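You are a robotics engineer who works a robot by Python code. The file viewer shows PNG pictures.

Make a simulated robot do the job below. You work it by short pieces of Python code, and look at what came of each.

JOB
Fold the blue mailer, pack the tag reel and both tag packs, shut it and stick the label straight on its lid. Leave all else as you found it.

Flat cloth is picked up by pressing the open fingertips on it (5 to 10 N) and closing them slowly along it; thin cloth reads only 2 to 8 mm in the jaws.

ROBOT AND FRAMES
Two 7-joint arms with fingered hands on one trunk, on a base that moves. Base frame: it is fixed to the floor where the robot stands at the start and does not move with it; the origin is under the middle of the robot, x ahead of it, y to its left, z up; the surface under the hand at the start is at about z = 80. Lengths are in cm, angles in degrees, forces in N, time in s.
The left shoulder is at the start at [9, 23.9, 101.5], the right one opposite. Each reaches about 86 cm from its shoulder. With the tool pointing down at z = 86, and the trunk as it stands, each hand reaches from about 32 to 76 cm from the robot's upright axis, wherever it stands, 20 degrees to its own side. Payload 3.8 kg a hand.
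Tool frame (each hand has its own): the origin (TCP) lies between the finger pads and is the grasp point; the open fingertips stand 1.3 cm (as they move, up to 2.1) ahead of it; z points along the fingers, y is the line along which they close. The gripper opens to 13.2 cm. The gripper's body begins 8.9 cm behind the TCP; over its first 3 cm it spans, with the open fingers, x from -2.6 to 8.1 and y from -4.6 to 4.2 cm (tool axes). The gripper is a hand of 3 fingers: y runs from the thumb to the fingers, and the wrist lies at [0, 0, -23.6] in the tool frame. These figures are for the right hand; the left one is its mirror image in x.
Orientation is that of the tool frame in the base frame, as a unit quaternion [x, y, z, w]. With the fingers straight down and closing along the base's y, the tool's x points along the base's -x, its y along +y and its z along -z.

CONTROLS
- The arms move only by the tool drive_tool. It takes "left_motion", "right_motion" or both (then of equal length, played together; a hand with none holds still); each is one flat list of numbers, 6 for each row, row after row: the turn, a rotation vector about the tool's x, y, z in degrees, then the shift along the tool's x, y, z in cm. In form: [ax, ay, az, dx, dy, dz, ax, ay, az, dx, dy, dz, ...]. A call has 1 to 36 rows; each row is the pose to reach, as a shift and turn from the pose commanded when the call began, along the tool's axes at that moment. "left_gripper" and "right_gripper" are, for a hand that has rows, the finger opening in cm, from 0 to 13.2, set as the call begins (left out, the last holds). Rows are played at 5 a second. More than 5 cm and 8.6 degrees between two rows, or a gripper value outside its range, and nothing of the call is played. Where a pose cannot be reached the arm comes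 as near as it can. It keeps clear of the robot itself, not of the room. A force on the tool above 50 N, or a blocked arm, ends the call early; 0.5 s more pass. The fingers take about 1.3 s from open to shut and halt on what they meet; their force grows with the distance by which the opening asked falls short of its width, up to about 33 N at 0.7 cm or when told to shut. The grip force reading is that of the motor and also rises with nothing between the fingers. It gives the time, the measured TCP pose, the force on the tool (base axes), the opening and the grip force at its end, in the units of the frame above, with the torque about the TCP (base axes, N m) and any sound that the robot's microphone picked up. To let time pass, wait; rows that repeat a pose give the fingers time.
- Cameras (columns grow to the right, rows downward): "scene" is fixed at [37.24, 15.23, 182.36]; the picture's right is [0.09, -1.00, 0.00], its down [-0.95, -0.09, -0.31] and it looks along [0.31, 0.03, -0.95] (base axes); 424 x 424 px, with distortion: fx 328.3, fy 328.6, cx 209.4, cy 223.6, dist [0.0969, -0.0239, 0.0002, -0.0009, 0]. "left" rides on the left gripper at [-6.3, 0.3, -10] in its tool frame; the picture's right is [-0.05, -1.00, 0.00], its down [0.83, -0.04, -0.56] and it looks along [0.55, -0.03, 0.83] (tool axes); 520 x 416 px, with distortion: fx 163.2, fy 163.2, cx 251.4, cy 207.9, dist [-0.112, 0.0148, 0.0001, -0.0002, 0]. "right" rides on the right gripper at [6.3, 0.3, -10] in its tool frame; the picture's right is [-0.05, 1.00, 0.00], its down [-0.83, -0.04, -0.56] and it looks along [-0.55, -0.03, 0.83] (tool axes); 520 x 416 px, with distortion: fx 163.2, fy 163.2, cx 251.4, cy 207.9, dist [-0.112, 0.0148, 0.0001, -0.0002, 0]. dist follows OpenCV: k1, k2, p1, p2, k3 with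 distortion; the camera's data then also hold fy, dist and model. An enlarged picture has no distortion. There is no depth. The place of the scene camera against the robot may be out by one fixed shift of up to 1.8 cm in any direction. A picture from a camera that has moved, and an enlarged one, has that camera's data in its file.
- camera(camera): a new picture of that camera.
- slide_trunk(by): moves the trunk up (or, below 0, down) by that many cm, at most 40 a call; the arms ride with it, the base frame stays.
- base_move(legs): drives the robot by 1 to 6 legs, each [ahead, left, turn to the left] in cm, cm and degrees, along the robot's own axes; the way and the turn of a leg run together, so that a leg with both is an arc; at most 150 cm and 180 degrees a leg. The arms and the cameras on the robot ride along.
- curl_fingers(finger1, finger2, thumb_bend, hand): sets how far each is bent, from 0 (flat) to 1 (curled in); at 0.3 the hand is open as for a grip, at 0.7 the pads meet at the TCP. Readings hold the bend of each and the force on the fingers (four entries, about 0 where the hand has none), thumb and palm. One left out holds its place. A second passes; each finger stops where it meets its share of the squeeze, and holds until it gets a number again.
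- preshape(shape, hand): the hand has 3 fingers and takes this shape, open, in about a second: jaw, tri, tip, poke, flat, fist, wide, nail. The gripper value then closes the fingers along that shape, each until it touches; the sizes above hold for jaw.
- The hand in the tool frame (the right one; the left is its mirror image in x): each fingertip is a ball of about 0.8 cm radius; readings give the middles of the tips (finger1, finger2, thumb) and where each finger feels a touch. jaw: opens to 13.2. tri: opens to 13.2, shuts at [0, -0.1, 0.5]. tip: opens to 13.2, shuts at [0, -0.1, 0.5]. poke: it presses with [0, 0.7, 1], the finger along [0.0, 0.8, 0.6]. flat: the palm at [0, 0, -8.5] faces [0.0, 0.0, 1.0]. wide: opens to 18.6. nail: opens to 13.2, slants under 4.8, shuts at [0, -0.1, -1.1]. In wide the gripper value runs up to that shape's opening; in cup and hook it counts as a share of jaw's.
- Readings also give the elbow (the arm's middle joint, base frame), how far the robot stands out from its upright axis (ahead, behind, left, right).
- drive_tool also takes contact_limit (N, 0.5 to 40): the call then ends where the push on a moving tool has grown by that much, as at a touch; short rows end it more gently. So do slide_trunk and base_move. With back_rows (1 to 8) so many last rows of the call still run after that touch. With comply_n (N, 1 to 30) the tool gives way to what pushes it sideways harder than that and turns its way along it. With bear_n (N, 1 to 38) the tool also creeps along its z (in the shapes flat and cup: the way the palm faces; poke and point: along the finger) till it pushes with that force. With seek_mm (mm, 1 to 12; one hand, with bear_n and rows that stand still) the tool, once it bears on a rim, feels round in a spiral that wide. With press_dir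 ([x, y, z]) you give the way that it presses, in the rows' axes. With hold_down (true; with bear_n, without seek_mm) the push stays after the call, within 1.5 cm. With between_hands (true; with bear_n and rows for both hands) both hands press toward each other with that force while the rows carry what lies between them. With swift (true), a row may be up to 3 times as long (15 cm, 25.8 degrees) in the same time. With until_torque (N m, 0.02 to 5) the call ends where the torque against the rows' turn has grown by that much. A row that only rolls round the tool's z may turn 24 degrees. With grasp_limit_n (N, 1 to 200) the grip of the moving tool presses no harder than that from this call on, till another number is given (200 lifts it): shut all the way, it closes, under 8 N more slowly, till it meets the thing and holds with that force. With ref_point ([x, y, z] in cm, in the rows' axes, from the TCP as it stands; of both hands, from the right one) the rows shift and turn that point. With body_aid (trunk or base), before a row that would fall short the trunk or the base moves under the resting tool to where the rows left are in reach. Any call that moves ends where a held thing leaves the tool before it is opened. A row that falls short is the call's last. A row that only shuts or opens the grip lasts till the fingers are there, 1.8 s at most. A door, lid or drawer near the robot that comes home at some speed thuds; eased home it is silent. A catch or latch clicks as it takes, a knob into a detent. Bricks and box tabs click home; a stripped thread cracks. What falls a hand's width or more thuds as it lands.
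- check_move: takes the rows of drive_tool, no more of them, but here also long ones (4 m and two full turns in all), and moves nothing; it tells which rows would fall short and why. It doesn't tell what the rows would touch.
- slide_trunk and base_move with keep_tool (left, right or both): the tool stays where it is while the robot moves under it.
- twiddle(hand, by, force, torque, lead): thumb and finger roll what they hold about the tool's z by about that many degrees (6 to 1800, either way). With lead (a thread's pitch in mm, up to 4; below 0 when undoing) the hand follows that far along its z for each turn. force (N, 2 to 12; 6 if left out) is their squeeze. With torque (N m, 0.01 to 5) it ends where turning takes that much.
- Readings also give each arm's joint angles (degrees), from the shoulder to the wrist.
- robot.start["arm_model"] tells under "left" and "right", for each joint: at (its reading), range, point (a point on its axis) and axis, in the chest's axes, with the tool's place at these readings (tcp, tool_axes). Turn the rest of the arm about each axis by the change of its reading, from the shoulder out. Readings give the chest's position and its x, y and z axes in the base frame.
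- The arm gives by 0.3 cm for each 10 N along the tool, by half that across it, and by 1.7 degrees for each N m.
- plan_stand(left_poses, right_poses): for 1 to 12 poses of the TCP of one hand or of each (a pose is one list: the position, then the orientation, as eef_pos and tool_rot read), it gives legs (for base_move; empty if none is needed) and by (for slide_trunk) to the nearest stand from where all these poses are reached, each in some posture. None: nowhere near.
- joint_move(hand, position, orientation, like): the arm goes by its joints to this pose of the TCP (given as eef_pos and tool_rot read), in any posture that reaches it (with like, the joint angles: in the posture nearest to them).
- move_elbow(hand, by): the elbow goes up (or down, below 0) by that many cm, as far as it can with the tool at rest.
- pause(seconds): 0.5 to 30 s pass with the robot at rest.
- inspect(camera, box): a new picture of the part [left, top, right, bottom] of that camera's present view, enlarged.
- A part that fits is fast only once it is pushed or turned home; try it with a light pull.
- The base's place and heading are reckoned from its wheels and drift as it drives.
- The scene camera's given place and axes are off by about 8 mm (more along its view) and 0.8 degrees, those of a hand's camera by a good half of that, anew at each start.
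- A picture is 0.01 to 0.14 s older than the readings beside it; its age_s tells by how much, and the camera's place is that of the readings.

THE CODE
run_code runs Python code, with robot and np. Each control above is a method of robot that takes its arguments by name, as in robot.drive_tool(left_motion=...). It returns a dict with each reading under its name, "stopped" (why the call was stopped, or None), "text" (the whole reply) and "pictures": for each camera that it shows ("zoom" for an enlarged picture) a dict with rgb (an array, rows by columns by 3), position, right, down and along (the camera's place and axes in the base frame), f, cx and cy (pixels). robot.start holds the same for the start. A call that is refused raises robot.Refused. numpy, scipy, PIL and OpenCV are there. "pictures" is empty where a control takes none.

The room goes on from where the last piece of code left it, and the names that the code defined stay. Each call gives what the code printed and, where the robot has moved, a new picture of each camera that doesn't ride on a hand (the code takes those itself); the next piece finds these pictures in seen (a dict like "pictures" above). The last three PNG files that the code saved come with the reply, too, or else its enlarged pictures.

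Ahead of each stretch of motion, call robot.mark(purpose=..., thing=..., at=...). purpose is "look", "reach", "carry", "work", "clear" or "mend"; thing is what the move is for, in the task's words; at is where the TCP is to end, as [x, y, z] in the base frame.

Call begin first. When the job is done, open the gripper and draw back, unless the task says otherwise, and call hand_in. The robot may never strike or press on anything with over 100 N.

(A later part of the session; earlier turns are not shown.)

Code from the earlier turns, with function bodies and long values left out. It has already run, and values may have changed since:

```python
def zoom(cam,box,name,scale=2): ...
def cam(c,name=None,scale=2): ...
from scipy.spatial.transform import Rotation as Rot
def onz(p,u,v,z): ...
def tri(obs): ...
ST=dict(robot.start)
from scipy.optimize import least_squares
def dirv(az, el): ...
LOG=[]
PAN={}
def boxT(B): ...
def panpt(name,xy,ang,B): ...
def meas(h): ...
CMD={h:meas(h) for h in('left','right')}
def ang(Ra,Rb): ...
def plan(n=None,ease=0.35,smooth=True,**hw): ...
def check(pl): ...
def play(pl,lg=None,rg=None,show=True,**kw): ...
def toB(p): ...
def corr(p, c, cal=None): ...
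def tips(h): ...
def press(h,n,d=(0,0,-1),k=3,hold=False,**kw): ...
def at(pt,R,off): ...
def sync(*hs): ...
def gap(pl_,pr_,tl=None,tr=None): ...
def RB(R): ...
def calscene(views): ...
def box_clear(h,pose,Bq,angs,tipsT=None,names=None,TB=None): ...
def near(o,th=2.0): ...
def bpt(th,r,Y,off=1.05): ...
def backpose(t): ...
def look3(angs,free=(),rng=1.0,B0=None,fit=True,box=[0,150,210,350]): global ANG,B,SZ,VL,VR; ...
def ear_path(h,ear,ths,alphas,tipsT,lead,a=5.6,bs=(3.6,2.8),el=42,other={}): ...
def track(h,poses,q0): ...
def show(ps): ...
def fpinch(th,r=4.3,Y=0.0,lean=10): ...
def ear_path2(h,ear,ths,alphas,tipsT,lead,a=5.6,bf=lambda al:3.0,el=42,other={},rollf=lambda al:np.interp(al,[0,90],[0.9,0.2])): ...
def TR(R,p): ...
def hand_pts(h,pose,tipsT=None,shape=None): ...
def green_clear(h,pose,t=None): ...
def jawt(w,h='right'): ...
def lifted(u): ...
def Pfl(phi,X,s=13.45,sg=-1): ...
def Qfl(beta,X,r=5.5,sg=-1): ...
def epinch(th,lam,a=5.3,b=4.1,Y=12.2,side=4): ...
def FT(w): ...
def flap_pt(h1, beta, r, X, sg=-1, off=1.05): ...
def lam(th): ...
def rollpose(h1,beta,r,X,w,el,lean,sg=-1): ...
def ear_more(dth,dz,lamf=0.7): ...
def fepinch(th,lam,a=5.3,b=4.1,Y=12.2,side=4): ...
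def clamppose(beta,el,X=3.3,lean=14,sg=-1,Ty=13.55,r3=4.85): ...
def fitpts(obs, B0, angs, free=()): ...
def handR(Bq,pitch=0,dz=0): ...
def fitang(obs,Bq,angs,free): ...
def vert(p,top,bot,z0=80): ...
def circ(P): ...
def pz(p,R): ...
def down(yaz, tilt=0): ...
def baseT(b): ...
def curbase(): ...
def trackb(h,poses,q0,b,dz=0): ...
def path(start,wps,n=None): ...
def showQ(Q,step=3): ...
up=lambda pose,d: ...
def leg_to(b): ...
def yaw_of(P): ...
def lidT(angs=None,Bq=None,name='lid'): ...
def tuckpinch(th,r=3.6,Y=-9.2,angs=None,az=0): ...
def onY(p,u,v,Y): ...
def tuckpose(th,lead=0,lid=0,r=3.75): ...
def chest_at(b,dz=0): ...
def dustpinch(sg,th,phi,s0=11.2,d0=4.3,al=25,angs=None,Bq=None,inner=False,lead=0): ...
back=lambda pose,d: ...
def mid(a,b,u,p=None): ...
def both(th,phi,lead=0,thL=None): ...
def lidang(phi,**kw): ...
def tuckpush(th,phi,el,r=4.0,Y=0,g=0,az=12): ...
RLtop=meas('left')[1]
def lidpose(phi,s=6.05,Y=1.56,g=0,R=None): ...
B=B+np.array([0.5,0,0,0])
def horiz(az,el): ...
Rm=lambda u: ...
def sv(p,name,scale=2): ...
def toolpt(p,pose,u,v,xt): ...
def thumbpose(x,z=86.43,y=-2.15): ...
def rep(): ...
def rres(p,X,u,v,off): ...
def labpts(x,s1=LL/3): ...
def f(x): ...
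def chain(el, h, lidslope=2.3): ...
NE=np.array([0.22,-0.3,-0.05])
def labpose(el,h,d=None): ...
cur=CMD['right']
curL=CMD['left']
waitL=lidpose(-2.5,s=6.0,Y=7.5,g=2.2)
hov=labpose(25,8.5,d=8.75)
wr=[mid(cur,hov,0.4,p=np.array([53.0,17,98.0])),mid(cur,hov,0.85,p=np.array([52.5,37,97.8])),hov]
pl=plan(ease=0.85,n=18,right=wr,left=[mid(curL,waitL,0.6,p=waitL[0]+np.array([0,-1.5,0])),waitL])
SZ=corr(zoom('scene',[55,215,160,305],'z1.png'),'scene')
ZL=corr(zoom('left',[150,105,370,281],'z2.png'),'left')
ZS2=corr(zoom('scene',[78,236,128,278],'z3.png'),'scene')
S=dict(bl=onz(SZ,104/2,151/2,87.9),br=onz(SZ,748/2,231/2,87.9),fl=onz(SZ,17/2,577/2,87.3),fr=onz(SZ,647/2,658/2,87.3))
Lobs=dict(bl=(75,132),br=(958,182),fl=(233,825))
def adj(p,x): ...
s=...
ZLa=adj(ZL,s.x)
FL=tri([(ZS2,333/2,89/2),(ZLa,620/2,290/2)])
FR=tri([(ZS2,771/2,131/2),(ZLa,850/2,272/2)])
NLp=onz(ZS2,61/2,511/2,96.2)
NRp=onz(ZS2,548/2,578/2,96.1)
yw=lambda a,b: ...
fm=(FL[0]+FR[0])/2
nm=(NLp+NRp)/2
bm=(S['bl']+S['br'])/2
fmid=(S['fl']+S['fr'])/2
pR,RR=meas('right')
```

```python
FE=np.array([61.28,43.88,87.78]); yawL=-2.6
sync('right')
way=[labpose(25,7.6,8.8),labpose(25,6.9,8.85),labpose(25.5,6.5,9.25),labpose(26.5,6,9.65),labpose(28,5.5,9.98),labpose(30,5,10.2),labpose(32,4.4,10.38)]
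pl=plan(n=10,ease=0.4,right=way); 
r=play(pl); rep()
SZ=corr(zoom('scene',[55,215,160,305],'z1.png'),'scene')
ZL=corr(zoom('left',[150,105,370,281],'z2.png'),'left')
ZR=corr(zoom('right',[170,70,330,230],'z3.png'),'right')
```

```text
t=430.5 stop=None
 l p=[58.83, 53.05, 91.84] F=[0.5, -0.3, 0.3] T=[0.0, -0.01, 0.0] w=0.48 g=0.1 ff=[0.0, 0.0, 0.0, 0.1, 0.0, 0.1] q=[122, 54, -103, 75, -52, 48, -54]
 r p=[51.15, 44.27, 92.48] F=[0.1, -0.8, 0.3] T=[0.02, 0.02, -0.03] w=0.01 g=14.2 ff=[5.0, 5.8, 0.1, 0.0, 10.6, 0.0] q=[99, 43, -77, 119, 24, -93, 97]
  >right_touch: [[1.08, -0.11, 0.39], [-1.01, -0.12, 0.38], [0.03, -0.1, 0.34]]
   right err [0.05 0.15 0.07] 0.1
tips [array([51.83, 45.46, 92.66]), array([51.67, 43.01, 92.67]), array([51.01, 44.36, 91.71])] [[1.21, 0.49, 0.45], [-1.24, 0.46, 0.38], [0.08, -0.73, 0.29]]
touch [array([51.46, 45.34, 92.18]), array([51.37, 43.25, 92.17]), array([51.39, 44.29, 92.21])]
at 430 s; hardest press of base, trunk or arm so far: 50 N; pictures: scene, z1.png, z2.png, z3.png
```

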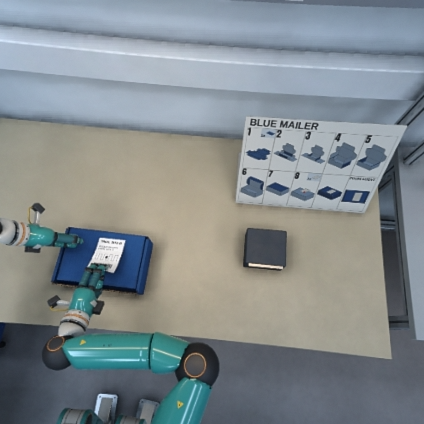

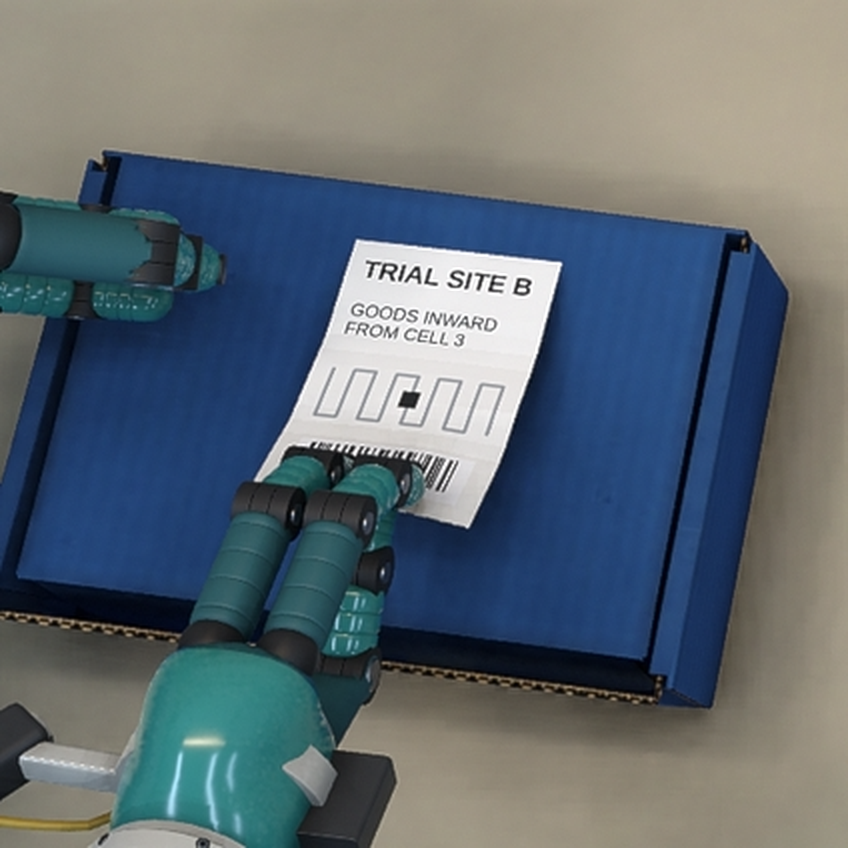

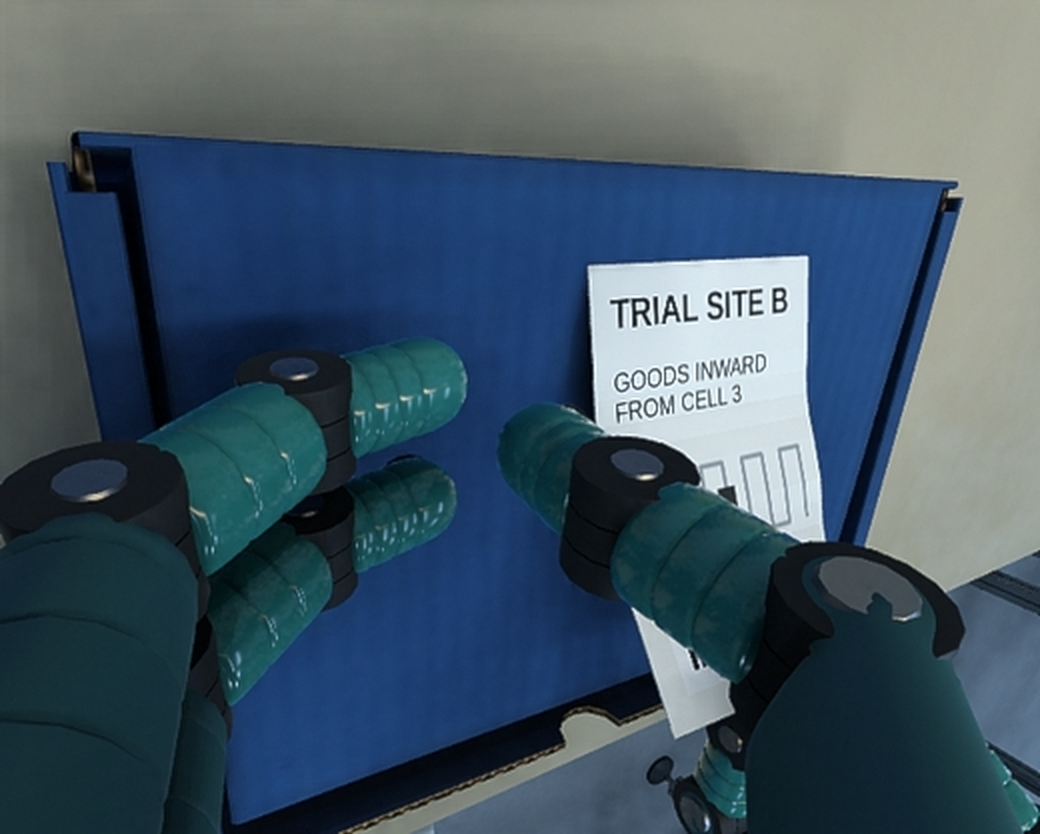

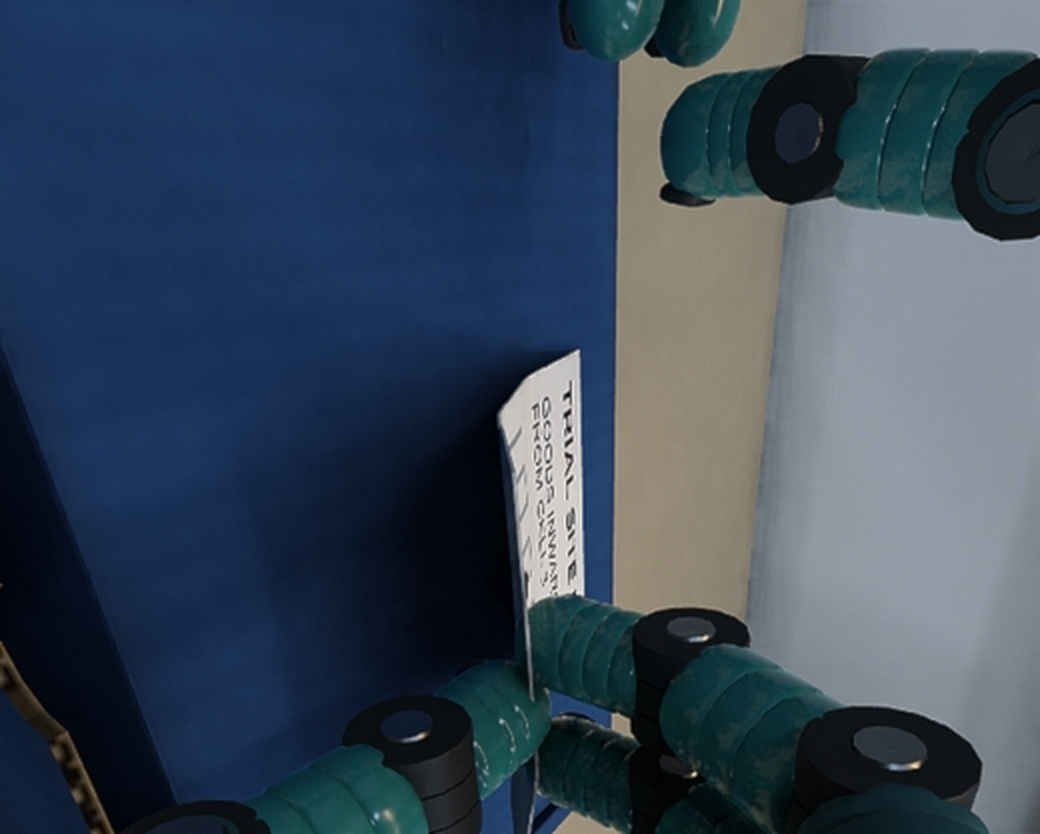

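```python
ZS2=corr(zoom('scene',[83,237,131,285],'z3.png'),'scene')
a=onz(SZ,356/2,239/2,87.88); b=onz(SZ,562/2,262/2,87.88); print(a,b,np.linalg.norm(a-b),yw(a,b),(a+b)/2)
ZLa=adj(ZL,s.x); a2=onz(ZLa,587/2,265/2,87.88); b2=onz(ZLa,808/2,256/2,87.88); print(a2,b2,np.linalg.norm(a2-b2),yw(a2,b2))
pR,RR=meas('right'); ne=pR+RR@NE; print(ne)
n1=onz(SZ,253/2,482/2,ne[2]+0.16); n2=onz(SZ,469/2,528/2,ne[2]+0.16); print(n1,n2)
print('right side yaw',np.degrees(np.arctan2(b[1]-n2[1],b[0]-n2[0])))
```

```text
[61.24 48.16 87.88] [61.04 40.57 87.88] 7.586901982460465 -1.537938774471377 [61.14 44.37 87.88]
[61.19 48.1  87.88] [60.95 40.43 87.88] 7.674442140804298 -1.801375829322965
[50.96 44.5  92.25]
[51.5  48.38 92.41] [50.6  40.88 92.41]
right side yaw -1.6480919785900776
at 430 s; hardest press of base, trunk or arm so far: 50 N; pictures: z3.png
```

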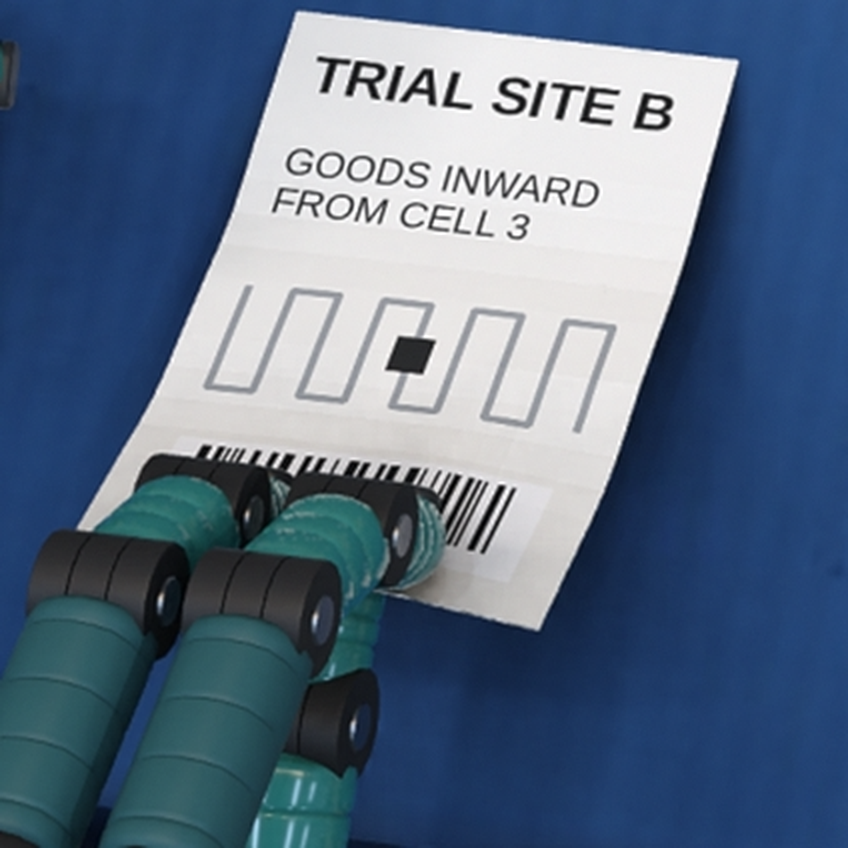

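```python
# keep the near edge's line, turn by -0.7 deg about it
ne0=CMD['right'][0]+CMD['right'][1]@NE; yawL=-3.3; ex=dirv(yawL,0); FE=ne0+ex*10.38+np.array([0,-0.15,-4.4]); print(FE)
way=[labpose(34,4.0,10.45),labpose(37,3.4,10.48),labpose(40,2.85,10.48)]
cF=toB(np.array([59.25,44.3,87.8])); print(cF)
sF=8.35-cF[0]
pinL=lidpose(-2.5,s=sF,Y=cF[1]+0.2,g=0.6)
wl=[lidpose(-2.5,s=sF+0.8,Y=2.5,g=2.1),lidpose(-2.5,s=sF,Y=cF[1]+0.9,g=1.5),pinL]
pl=plan(n=9,ease=0.6,right=way,left=wl); check(pl)
def hgap(pl_,pr_,wl_=0.5,wr_=0):
    C1,r1=hand_pts('left',pl_,jawt(wl_,'left')); C2,r2=hand_pts('right',pr_,jawt(wr_)); return round(float((np.linalg.norm(C1[:,None]-C2[None],axis=2)-r1[:,None]-r2[None]).min()),1)
print([hgap(a,b) for a,b in zip(pl['left'],pl['right'])], near(box_clear('right',way[-1],B,lidang(0,tuck=88),jawt(0)),2.5))
r=play(pl); rep()
SZ=corr(zoom('scene',[55,215,160,305],'z1.png'),'scene')
ZR=corr(zoom('right',[170,70,330,230],'z3.png'),'right')
ZL=corr(zoom('left',[150,105,370,281],'z2.png'),'left')
```

```text
[61.27 43.6  87.78]
[ 4.23 -1.78  7.55]
check: 9 rows; every row is in reach
left fingertips at the last pose, as now bent (base frame): [[61.5, 44.5, 89.5], [59.1, 44.5, 89.1], [60.1, 42.5, 90.5]]
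right fingertips at the last pose, as now bent (base frame): [[51.8, 45.2, 91.1], [51.6, 42.8, 91.1], [50.9, 44.0, 90.2]]
[6.5, 6.2, 5.8, 5.6, 5.5, 5.4, 5.5, 5.4, 5.4] {'front': (1.5, 30), 'lid': (1.0, 24), 'tuck': (1.4, 29)}
t=432.8 stop=None
 l p=[60.22, 43.73, 90.34] F=[-0.5, 0.1, 0.4] T=[0.01, -0.01, 0.0] w=0.48 g=0.0 ff=[0.0, 0.0, 0.0, 0.0, 0.0, 0.0] q=[121, 38, -102, 61, -51, 48, -52]
 r p=[51.07, 44.0, 90.92] F=[0.7, 0.1, -0.3] T=[0.02, -0.02, 0.01] w=0.01 g=13.9 ff=[5.0, 5.8, 0.1, 0.0, 10.7, 0.1] q=[99, 42, -75, 115, 32, -91, 94]
  >right_touch: [[1.11, -0.04, 0.48], [-1.09, -0.13, 0.39], [0.07, -0.1, 0.25]]
   right err [0.04 0.02 0.09] 0.3
   left err [ 0.04 -0.09  0.11] 0.2
tips [array([51.79, 45.18, 91.01]), array([51.59, 42.73, 91.02]), array([50.79, 44.06, 90.23])] [[1.21, 0.49, 0.45], [-1.24, 0.46, 0.38], [0.04, -0.71, 0.22]]
touch [array([51.47, 45.09, 90.59]), array([51.23, 42.9 , 90.57]), array([51.2 , 44.06, 90.68])]
at 433 s; hardest press of base, trunk or arm so far: 50 N; pictures: scene, z1.png, z3.png, z2.png
```

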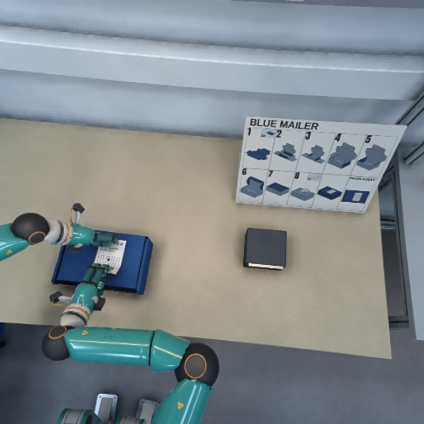

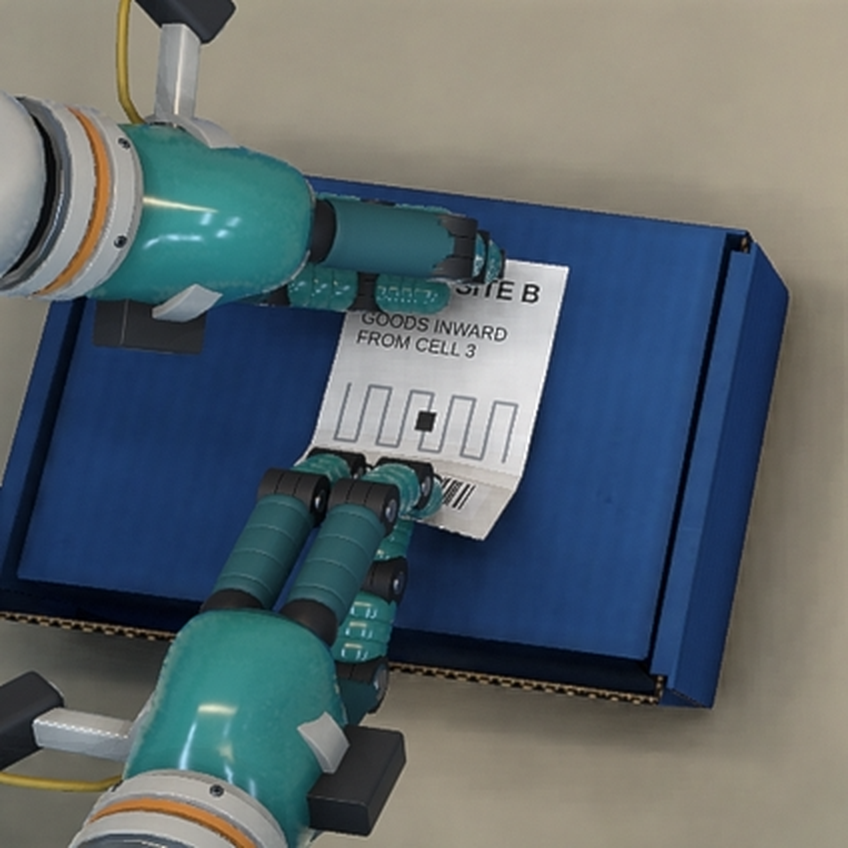

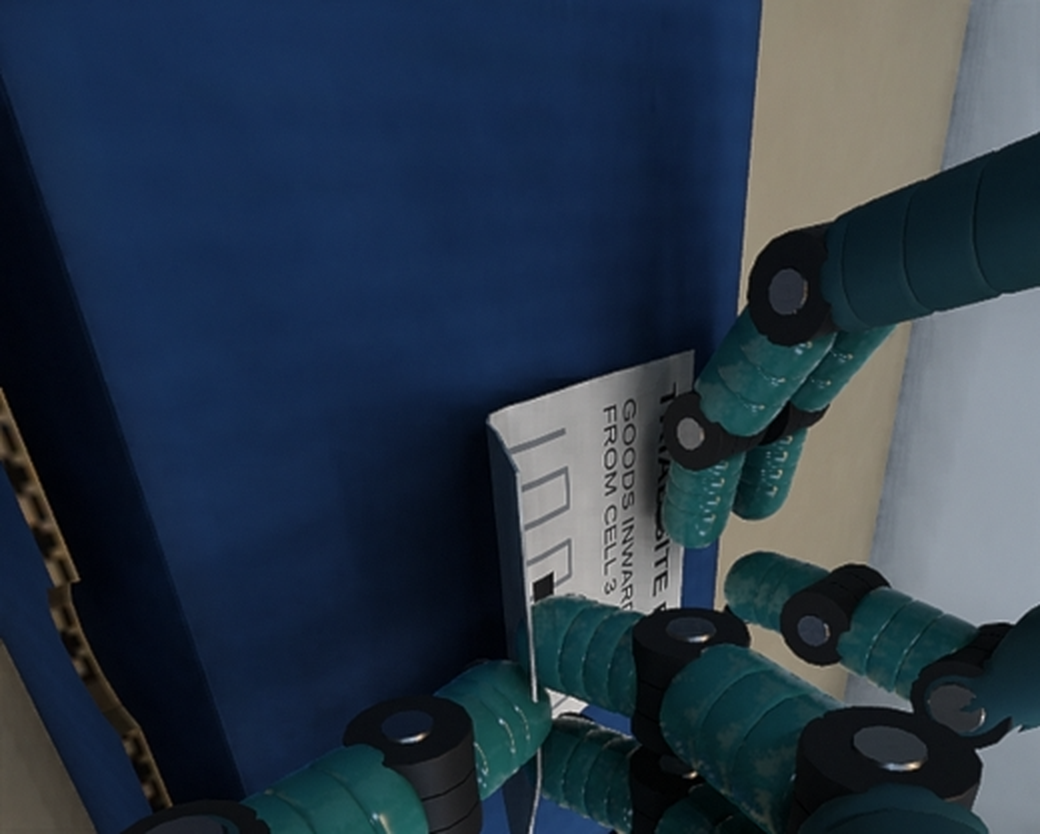

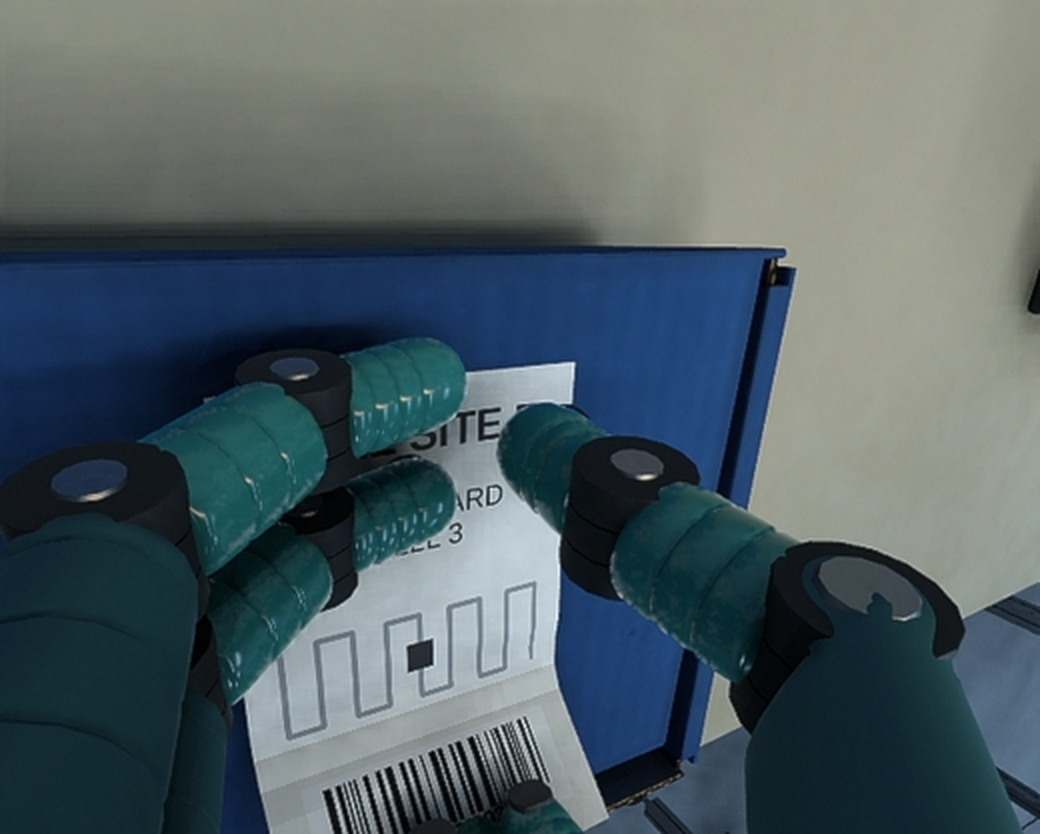

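```python
Z=corr(zoom('scene',[90,240,150,300],'z3.png'),'scene')
def edgefit(p,p0,p1,z0,z1,half=8,n=25):
    g=p['rgb'].astype(float)[...,0]; from scipy.ndimage import map_coordinates
    p0=np.array(p0)/2.; p1=np.array(p1)/2.; t=(p1-p0)/np.linalg.norm(p1-p0); nn=np.array([-t[1],t[0]]); out=[]
    for u in np.linspace(0.05,0.95,n):
        c=p0+(p1-p0)*u; ss=np.linspace(-half/2,half/2,41); v=map_coordinates(g,[c[1]+ss*nn[1],c[0]+ss*nn[0]],order=1); d=np.abs(np.gradient(v))**2
        q=c+nn*(d@ss/d.sum()); out.append(onz(p,q[0],q[1],z0+(z1-z0)*u))
    out=np.array(out); m=out.mean(0); d=np.linalg.svd(out[:,:2]-m[:2])[2][0]; d*=np.sign(d[np.abs(d).argmax()])
    return round(float(np.degrees(np.arctan2(d[1],d[0]))),2),m.round(2)
print('label right',edgefit(SZ,(569,266),(546,368),87.88,87.75), edgefit(SZ,(546,368),(522,475),87.75,88.0), edgefit(SZ,(569,266),(522,475),87.88,87.9))
print('label far',edgefit(SZ,(510,260),(568,266),87.88,87.88))
```

```text
label right (-3.2, array([59.03, 40.43, 87.81])) (-2.51, array([55.17, 40.62, 87.88])) (-3.08, array([57.04, 40.51, 87.89]))
label far (87.7, array([60.95, 41.4 , 87.88]))
at 433 s; hardest press of base, trunk or arm so far: 50 N; pictures: z3.png
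```

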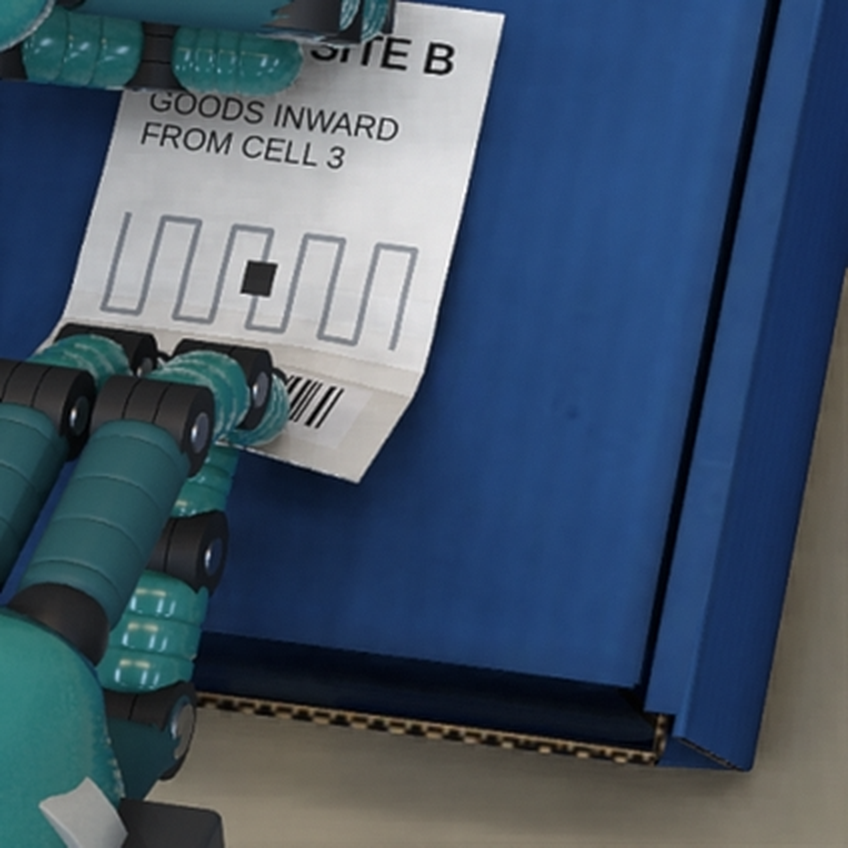

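```python
robot.mark(purpose='work',thing='label',at=[float(v) for v in CMD['left'][0]-np.array([0,0,0.8])])
r=press('left',8,k=5,hold=True); print(tips('left').round(2), ST['left_mean force'])
SZ=corr(zoom('scene',[55,215,160,305],'z1.png'),'scene')
ZR=corr(zoom('right',[170,70,330,230],'z3.png'),'right')
```

```text
t=434.3 stop=None
 l p=[60.14, 43.92, 89.35] F=[2.2, 1.7, 6.0] T=[0.09, 0.05, -0.01] w=0.47 g=0.1 ff=[0.0, 7.1, 0.0, 0.0, 0.0, 0.0] q=[120, 37, -102, 61, -51, 47, -52]
 r p=[51.03, 43.99, 90.93] F=[-0.2, 0.5, 0.3] T=[0.01, 0.01, -0.03] w=0.01 g=13.9 ff=[5.0, 5.6, 0.0, 0.0, 10.6, 0.0] q=[99, 42, -75, 115, 32, -91, 94]
  >left_touch: [-, [1.65, 1.34, 0.94], -]
  >right_touch: [[1.05, -0.11, 0.37], [-0.97, -0.03, 0.39], [-0.02, -0.1, 0.32]]
[[ 6.47 -1.36  8.43]
 [ 4.09 -1.83  8.24]
 [ 5.23 -3.31  9.26]] [0.09, 1.15, 3.5]
at 434 s; hardest press of base, trunk or arm so far: 50 N; pictures: scene, z1.png, z3.png
```

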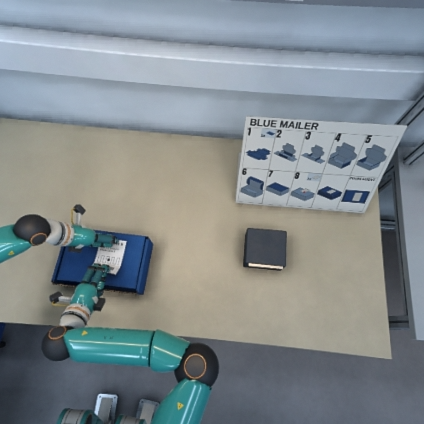

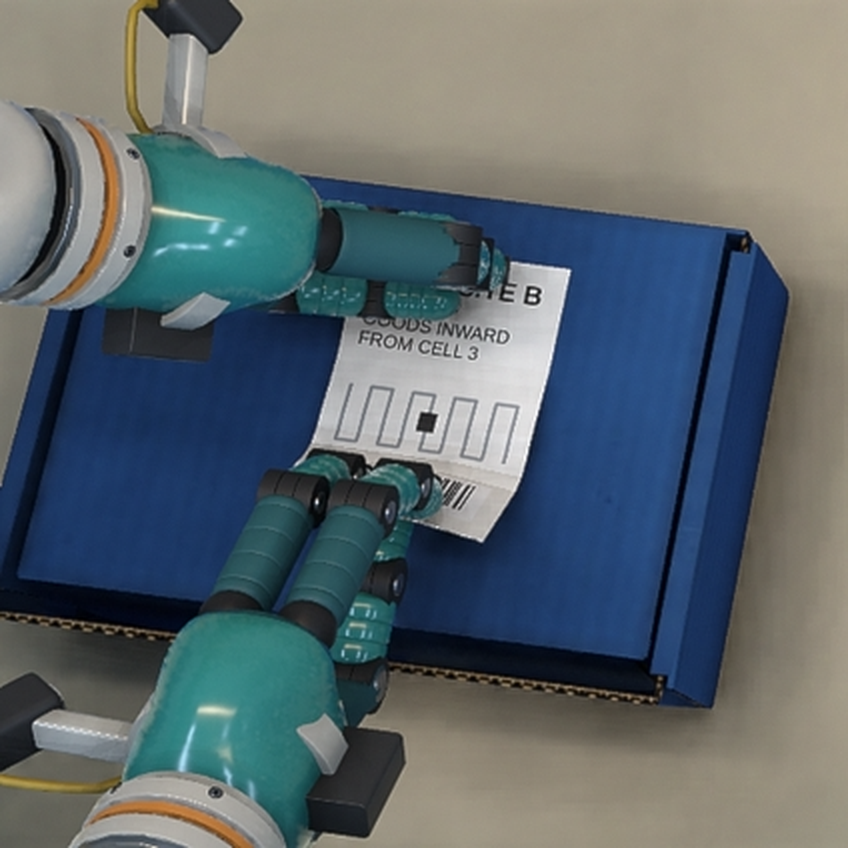

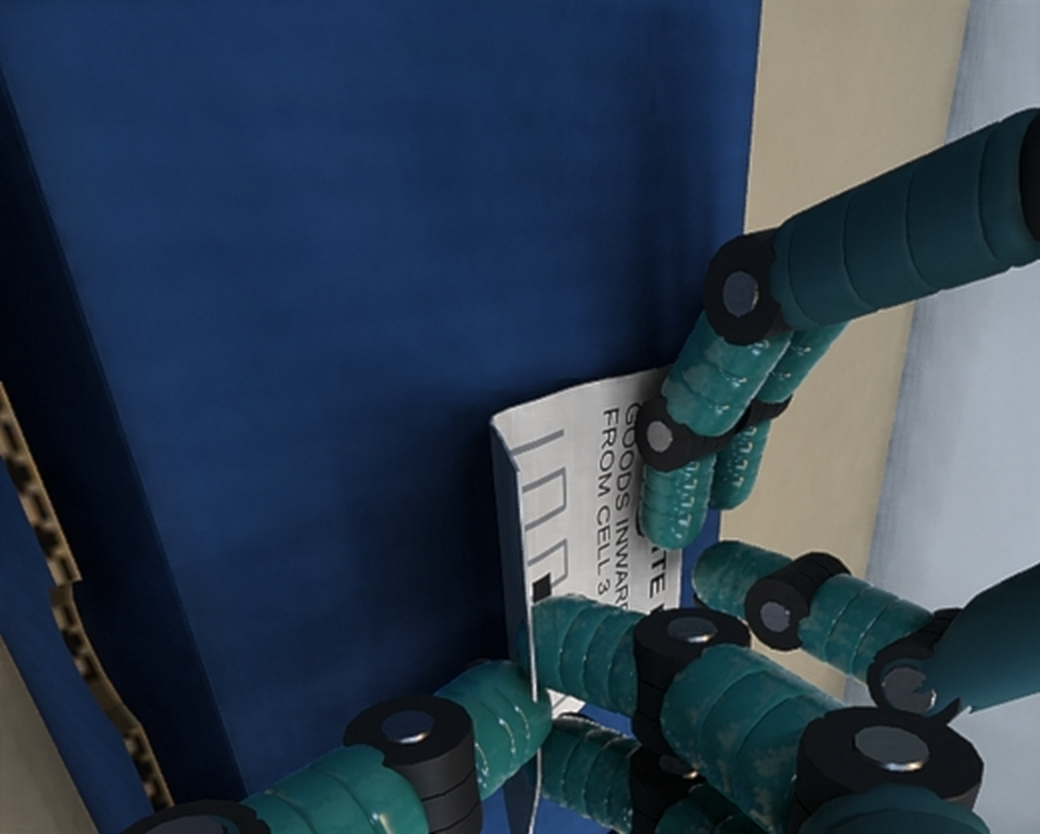

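```python
sync('left'); RL0=CMD['left'][1]; print(RL0.round(2), RLtop.round(2))
TBm=boxT(B); lidz=lambda X:7.0+(X+7.1)*0.65/15.45
def Wb(X,Y,z): return (TBm@np.array([X,Y,z,1.]))[:3]
# level left orientation: tool x along the lid's slope
xa=Wb(-1,0,lidz(-1))-Wb(1,0,lidz(1)); xa/=np.linalg.norm(xa); x0=RL0[:,0]
Rw=Rot.align_vectors([xa],[x0])[0].as_matrix()@RL0; print(ang(Rw,RL0))
MID=np.array([0,1.05,0.47])
def wp_(X,Y): return at(Wb(X,Y,lidz(X)+0.78),Rw,MID)
Rh=horiz(8,52); THs=np.array(jawt(1.2)[2])
holdR=at(Wb(-3.0,-9.6,lidz(-3)+0.85+0.7),Rh,THs)
zz=[(4.3,0.4),(4.3,-4.2),(0.5,-4.2),(0.5,0.5),(-3.2,0.5),(-3.2,-4.2)]
print([hgap(wp_(*q),holdR,0.5,1.2) for q in zz], near(box_clear('right',holdR,B,lidang(0,tuck=88),jawt(1.2)),2.5))
cur=CMD['right']; b1=back(cur,0.5); b2=back(cur,2.6)
wr=[up(b1,0.1),up(b2,0.4),mid(b2,holdR,0.6,p=(b2[0]*0.4+holdR[0]*0.6)+np.array([0,0,1.2])),holdR]
PR=[cur]*2+plan(n=10,ease=0.6,right=wr)['right']; check({'right':PR})
print([min(v[0] for v in box_clear('right',a,B,lidang(0,tuck=88),jawt(1.2)).values()) for a in PR],[hgap(CMD['left'],a,0.5,1.2) for a in PR])
showQ(trackb('right',PR,ST['right_joint angles'],curbase()),4)
PLw=plan(n=26,ease=0.2,left=[wp_(*q) for q in zz]); check(PLw); showQ(trackb('left',PLw['left'],ST['left_joint angles'],curbase()),5)
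```

```text
[[-0.99  0.06  0.16]
 [-0.02  0.88 -0.47]
 [-0.17 -0.47 -0.87]] [[-0.99  0.06  0.16]
 [-0.02  0.88 -0.47]
 [-0.17 -0.47 -0.87]]
8.903851849771307
[5.6, 3.2, -0.2, 3.9, 3.9, 0.1] {'front': (1.8, 32), 'lid': (0.1, 24), 'tuck': (1.5, 29), 'feR': (1.9, 24), 'outR': (2.1, 24), 'rollR': (1.3, 24), 'inR': (1.3, 24), 'dustR': (1.1, 24)}
check: 12 rows; every row is in reach
right fingertips at the last pose, as now bent (base frame): [[53.0, 38.4, 90.3], [53.3, 36.1, 90.3], [52.1, 37.1, 89.7]]
[0.5, 0.5, 1.0, 2.0, 2.6, 2.6, 2.4, 2.2, 1.9, 1.3, 0.6, 0.1] [4.7, 4.7, 5.0, 5.3, 5.6, 5.6, 5.5, 5.1, 4.6, 4.4, 4.5, 4.6]
0 [ 99  43 -75 116  32 -91  94] 0.0 [ 30.  15. 108.]
4 [101  43 -73 120  35 -95  95] 0.0 [ 31.  15. 109.]
8 [ 99  54 -70 117  46 -81  80] 0.01 [ 28.   9. 110.]
11 [ 96  58 -70 114  51 -74  71] 0.01 [ 27.   7. 110.]
check: 26 rows; every row is in reach
left fingertips at the last pose, as now bent (base frame): [[52.8, 42.1, 87.9], [50.4, 42.0, 88.1], [51.5, 40.3, 89.0]]
0 [ 119   38 -102   61  -50   49  -53] 0.01 [ 35.  75. 117.]
5 [117  36 -98  52 -46  61 -62] 0.01 [ 35.  74. 115.]
10 [119  31 -99  51 -46  59 -58] 0.03 [ 35.  71. 116.]
15 [ 120   41 -101   67  -48   53  -54] 0.0 [ 35.  77. 117.]
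20 [ 122   47 -104   81  -51   48  -48] 0.01 [ 34.  80. 119.]
25 [ 123   40 -103   76  -50   47  -45] 0.0 [ 35.  76. 119.]
at 434 s; hardest press of base, trunk or arm so far: 50 N; pictures: scene
```

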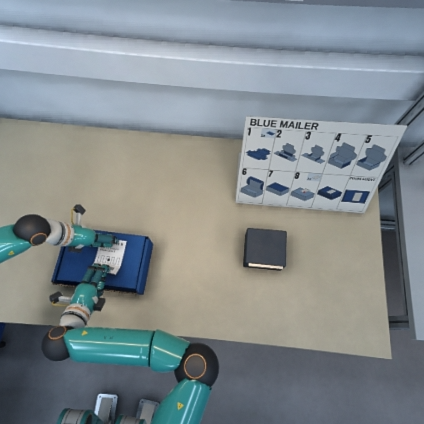

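```python
zz=[(4.3,0.3),(4.3,-3.9),(0.5,-3.9),(0.5,0.4),(-3.2,0.4),(-3.2,-3.8)]
WL=plan(n=26,ease=0.2,left=[wp_(*q) for q in zz])['left']
for X,Y,az,el in [(-5.5,-10.1,0,52),(-5.5,-10.1,20,52),(-5.5,-10.1,35,52),(-5.5,-10.1,35,60),(-5.8,-10.2,-5,45),(-3,-12,10,52),(-4,-12,20,55),(-5,-12,10,55)]:
    Rh=horiz(az,el); h_=at(Wb(X,Y,(lidz(X) if Y>-11.2 else 7.5)+0.85),Rh,THs); g=[hgap(a,h_,0.5,1.2) for a in WL]
    print(X,Y,az,el,min(g),int(np.argmin(g)))
print(PAN['rollR'],[panpt('rollR',xy,lidang(0,tuck=88),B) for xy in PAN['rollR'][3]][:2])
print([toB(panpt('rollR',xy,lidang(0,tuck=88),B)).round(2) for xy in PAN['rollR'][3]])
```

```text
-5.5 -10.1 0 52 0.0 25
-5.5 -10.1 20 52 -0.2 25
-5.5 -10.1 35 52 -0.0 25
-5.5 -10.1 35 60 -1.1 25
-5.8 -10.2 -5 45 0.7 25
-3 -12 10 52 2.0 12
-4 -12 20 55 1.4 25
-5 -12 10 55 1.6 25
('outR', (np.float64(0.0), np.float64(-19.84908), np.float64(0.0)), (-1, 0, 0), [(-7.6304, -19.84908), (7.6304, -19.84908), (7.6304, -20.46152), (-7.6304, -20.46152)]) [array([46.72, 34.57, 87.78]), array([61.95, 33.56, 87.78])]
[array([ -7.63, -12.32,   7.53]), array([  7.63, -12.32,   7.53]), array([  7.63, -11.71,   7.53]), array([ -7.63, -11.71,   7.53])]
at 434 s; hardest press of base, trunk or arm so far: 50 N; pictures: none, as the robot has not moved
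```

```python
Rh=horiz(4,50); holdR=at(Wb(-3.0,-11.95,7.53+0.95+0.7),Rh,THs)
print(min(hgap(a,up(holdR,-0.7),0.5,1.2) for a in WL))
cur=CMD['right']; b1=back(cur,0.5); b2=back(cur,2.4)
wr=[up(b1,0.15),up(b2,0.4),mid(b2,holdR,0.6,p=(b2[0]*0.4+holdR[0]*0.6)+np.array([0,0,1.0])),holdR]
PR=[cur]*2+plan(n=10,ease=0.6,right=wr)['right']; check({'right':PR})
print([min(v[0] for v in box_clear('right',a,B,lidang(0,tuck=88),jawt(1.2)).values()) for a in PR])
robot.mark(purpose='clear',thing='label',at=[float(v) for v in holdR[0]])
r=play({'right':PR},rg=1.3); print(tips('right').round(2),tips('left').round(2))
SZ=corr(zoom('scene',[55,215,160,305],'z1.png'),'scene')
VR=corr(cam('right','vr.png'),'right'); ZL=corr(zoom('left',[150,130,370,306],'z2.png'),'left')
```

```text
2.2
check: 12 rows; every row is in reach
right fingertips at the last pose, as now bent (base frame): [[52.8, 36.0, 90.8], [53.0, 33.6, 90.8], [51.9, 34.7, 90.2]]
[0.5, 0.5, 1.1, 2.1, 2.5, 2.4, 2.3, 2.2, 1.9, 1.4, 0.9, 0.5]
t=438.0 stop=None
 l p=[60.21, 43.71, 89.94] F=[1.0, -1.5, 8.0] T=[0.0, 0.1, 0.04] w=0.53 g=0.1 ff=[0.0, 8.2, 0.0, 0.1, 0.0, 0.0] q=[120, 37, -102, 61, -51, 48, -51]
 r p=[51.96, 34.87, 90.75] F=[-2.6, 2.5, -1.1] T=[-0.02, 0.0, -0.01] w=1.34 g=0.0 ff=[0.1, 0.1, 0.0, 0.1, 0.3, 0.0] q=[96, 61, -69, 117, 49, -75, 76]
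  >left_touch: [-, [1.6, 1.24, 1.23], -]
  >right_touch: [-, -, [0.33, -1.07, 0.3]]
   right err [-0.29  0.17  0.05] 0.2
[[ -1.2  -10.27  11.11]
 [ -0.93 -12.7   10.97]
 [ -3.46 -11.84   8.89]] [[ 6.55 -1.56  9.01]
 [ 4.14 -1.65  8.52]
 [ 5.32 -3.52  9.85]]
at 438 s; hardest press of base, trunk or arm so far: 50 N; pictures: scene, z1.png, vr.png, z2.png
```

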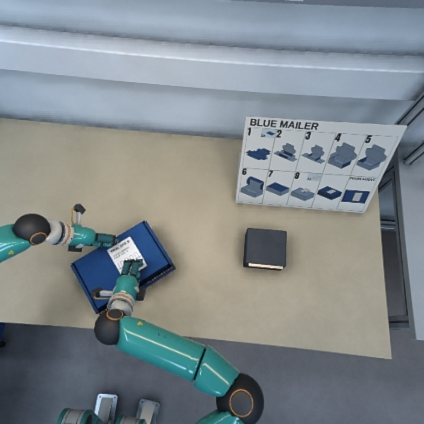

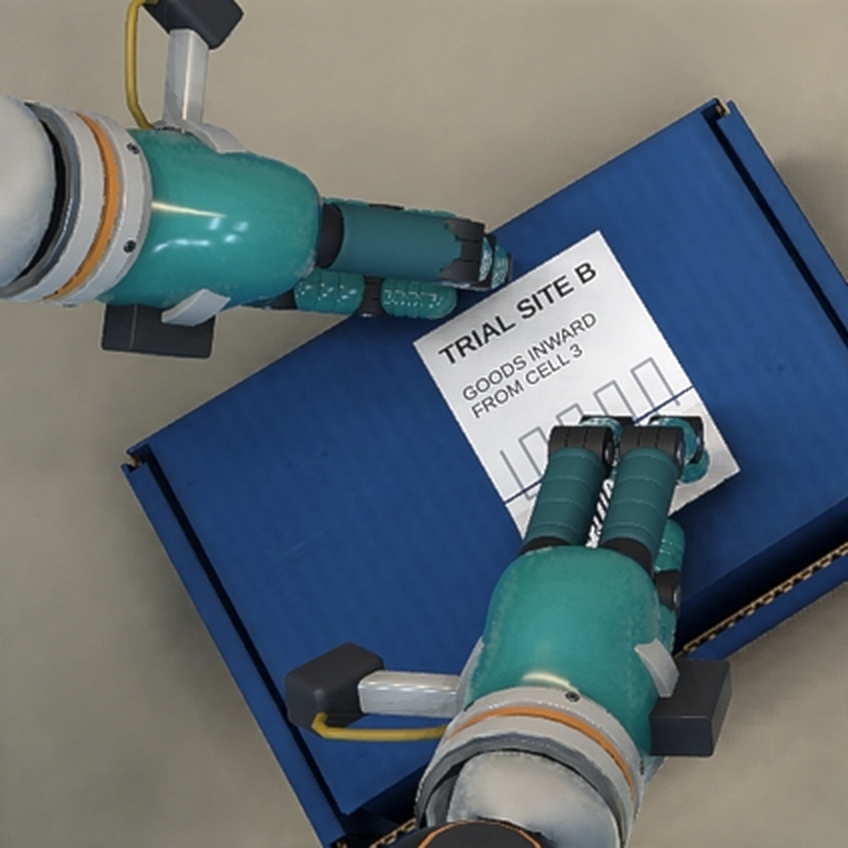

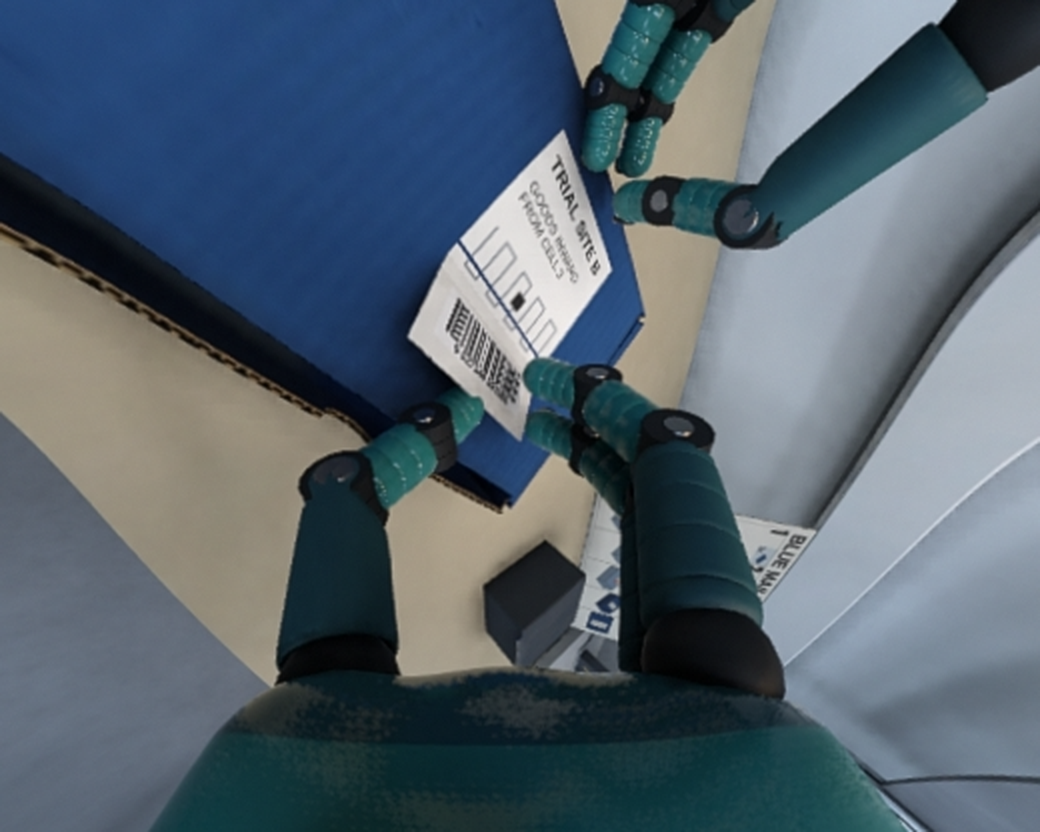

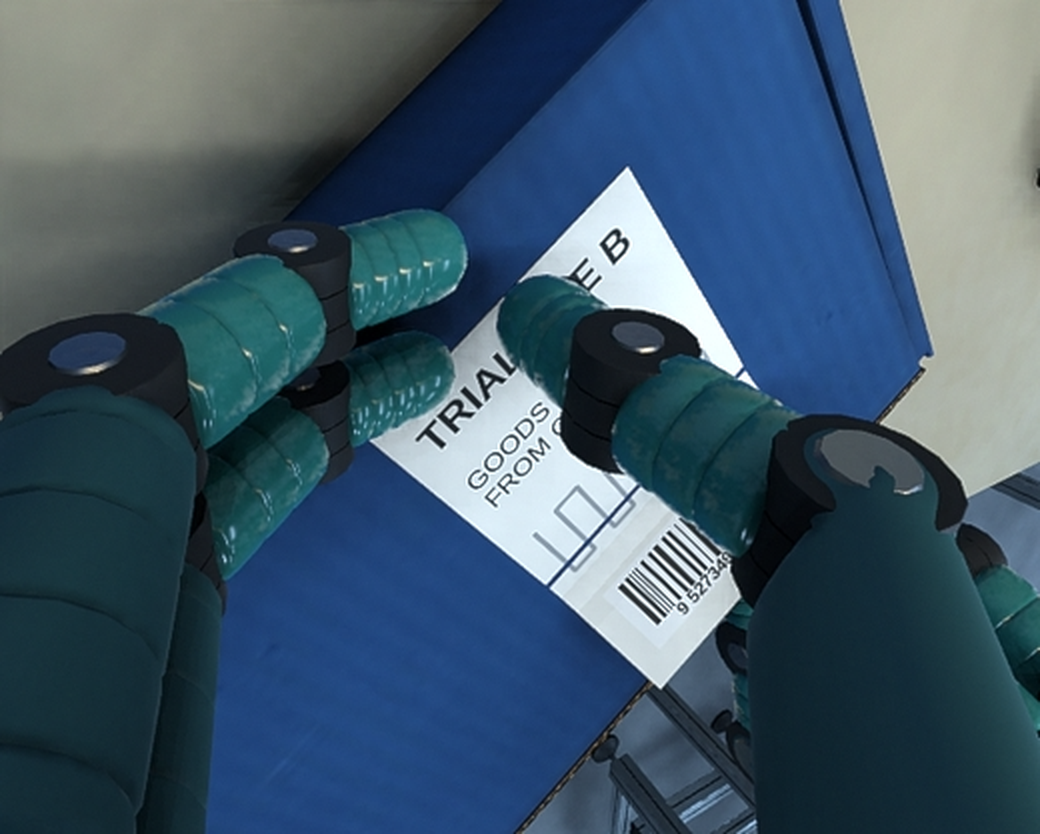

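```python
print(LOG[-1]['text'])
ZR=corr(zoom('right',[195,150,305,240],'z1.png'),'right')
SZ=corr(zoom('scene',[55,205,190,330],'z2.png'),'scene')
ZR2=corr(zoom('right',[218,185,258,220],'z3.png'),'right')
```

```text
t: 438.0
left_eef_pos: [60.21, 43.71, 89.94]
left_tool_rot: [0.009, 0.966, -0.245, 0.084]
left_force: [1.0, -1.5, 8.0]
left_still pressing with: 8
left_wrist_torque: [0.0, 0.1, 0.04]
left_width: 0.53
left_finger_force: 0.1
left_shape: jaw
left_bend: [0.69, 0.68, 0.69]
left_finger forces: [0.0, 8.2, 0.0, 0.1, 0.0, 0.0]
left_fingertips: [[-1.26, 0.98, 0.49], [1.2, 1.13, 0.5], [-0.01, -1.14, 0.44]]
left_touch: [-, [1.6, 1.24, 1.23], -]
left_joint angles: [120.5, 37.4, -102.3, 61.2, -51.2, 47.6, -51.4]
left_elbow: [35.12, 74.49, 116.93]
right_eef_pos: [51.96, 34.87, 90.75]
right_tool_rot: [0.642, 0.686, 0.251, 0.233]
right_force: [-2.6, 2.5, -1.1]
right_wrist_torque: [-0.02, 0.0, -0.01]
right_width: 1.34
right_finger_force: 0.0
right_shape: jaw
right_bend: [0.66, 0.66, 0.65]
right_finger forces: [0.1, 0.1, 0.0, 0.1, 0.3, 0.0]
right_fingertips: [[1.23, 1.46, 0.44], [-1.21, 1.33, 0.5], [-0.03, -1.84, 0.55]]
right_touch: [-, -, [0.33, -1.07, 0.3]]
right_joint angles: [95.6, 60.9, -69.1, 116.6, 48.6, -75.4, 75.6]
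right_elbow: [25.69, 5.92, 110.03]
right joints allow a turn about the tool's z of: [190.0, -290.0]
trunk travel left (down, up): [-40.6, 7.5]
robot x, y, heading: [-6.13, 50.06, -3.6]
stands out: [72.7, 28.0, 34.9, 48.2]
chest position: [-3.0, 49.81, 110.69]
chest axes: [[0.9192, -0.0557, -0.3898], [0.0605, 0.9982, 0.0], [0.3891, -0.0235, 0.9209]]
hardest press of base, trunk or arm so far: 50 N
stops so far: 1
at 438 s; hardest press of base, trunk or arm so far: 50 N; pictures: z1.png, z2.png, z3.png
```

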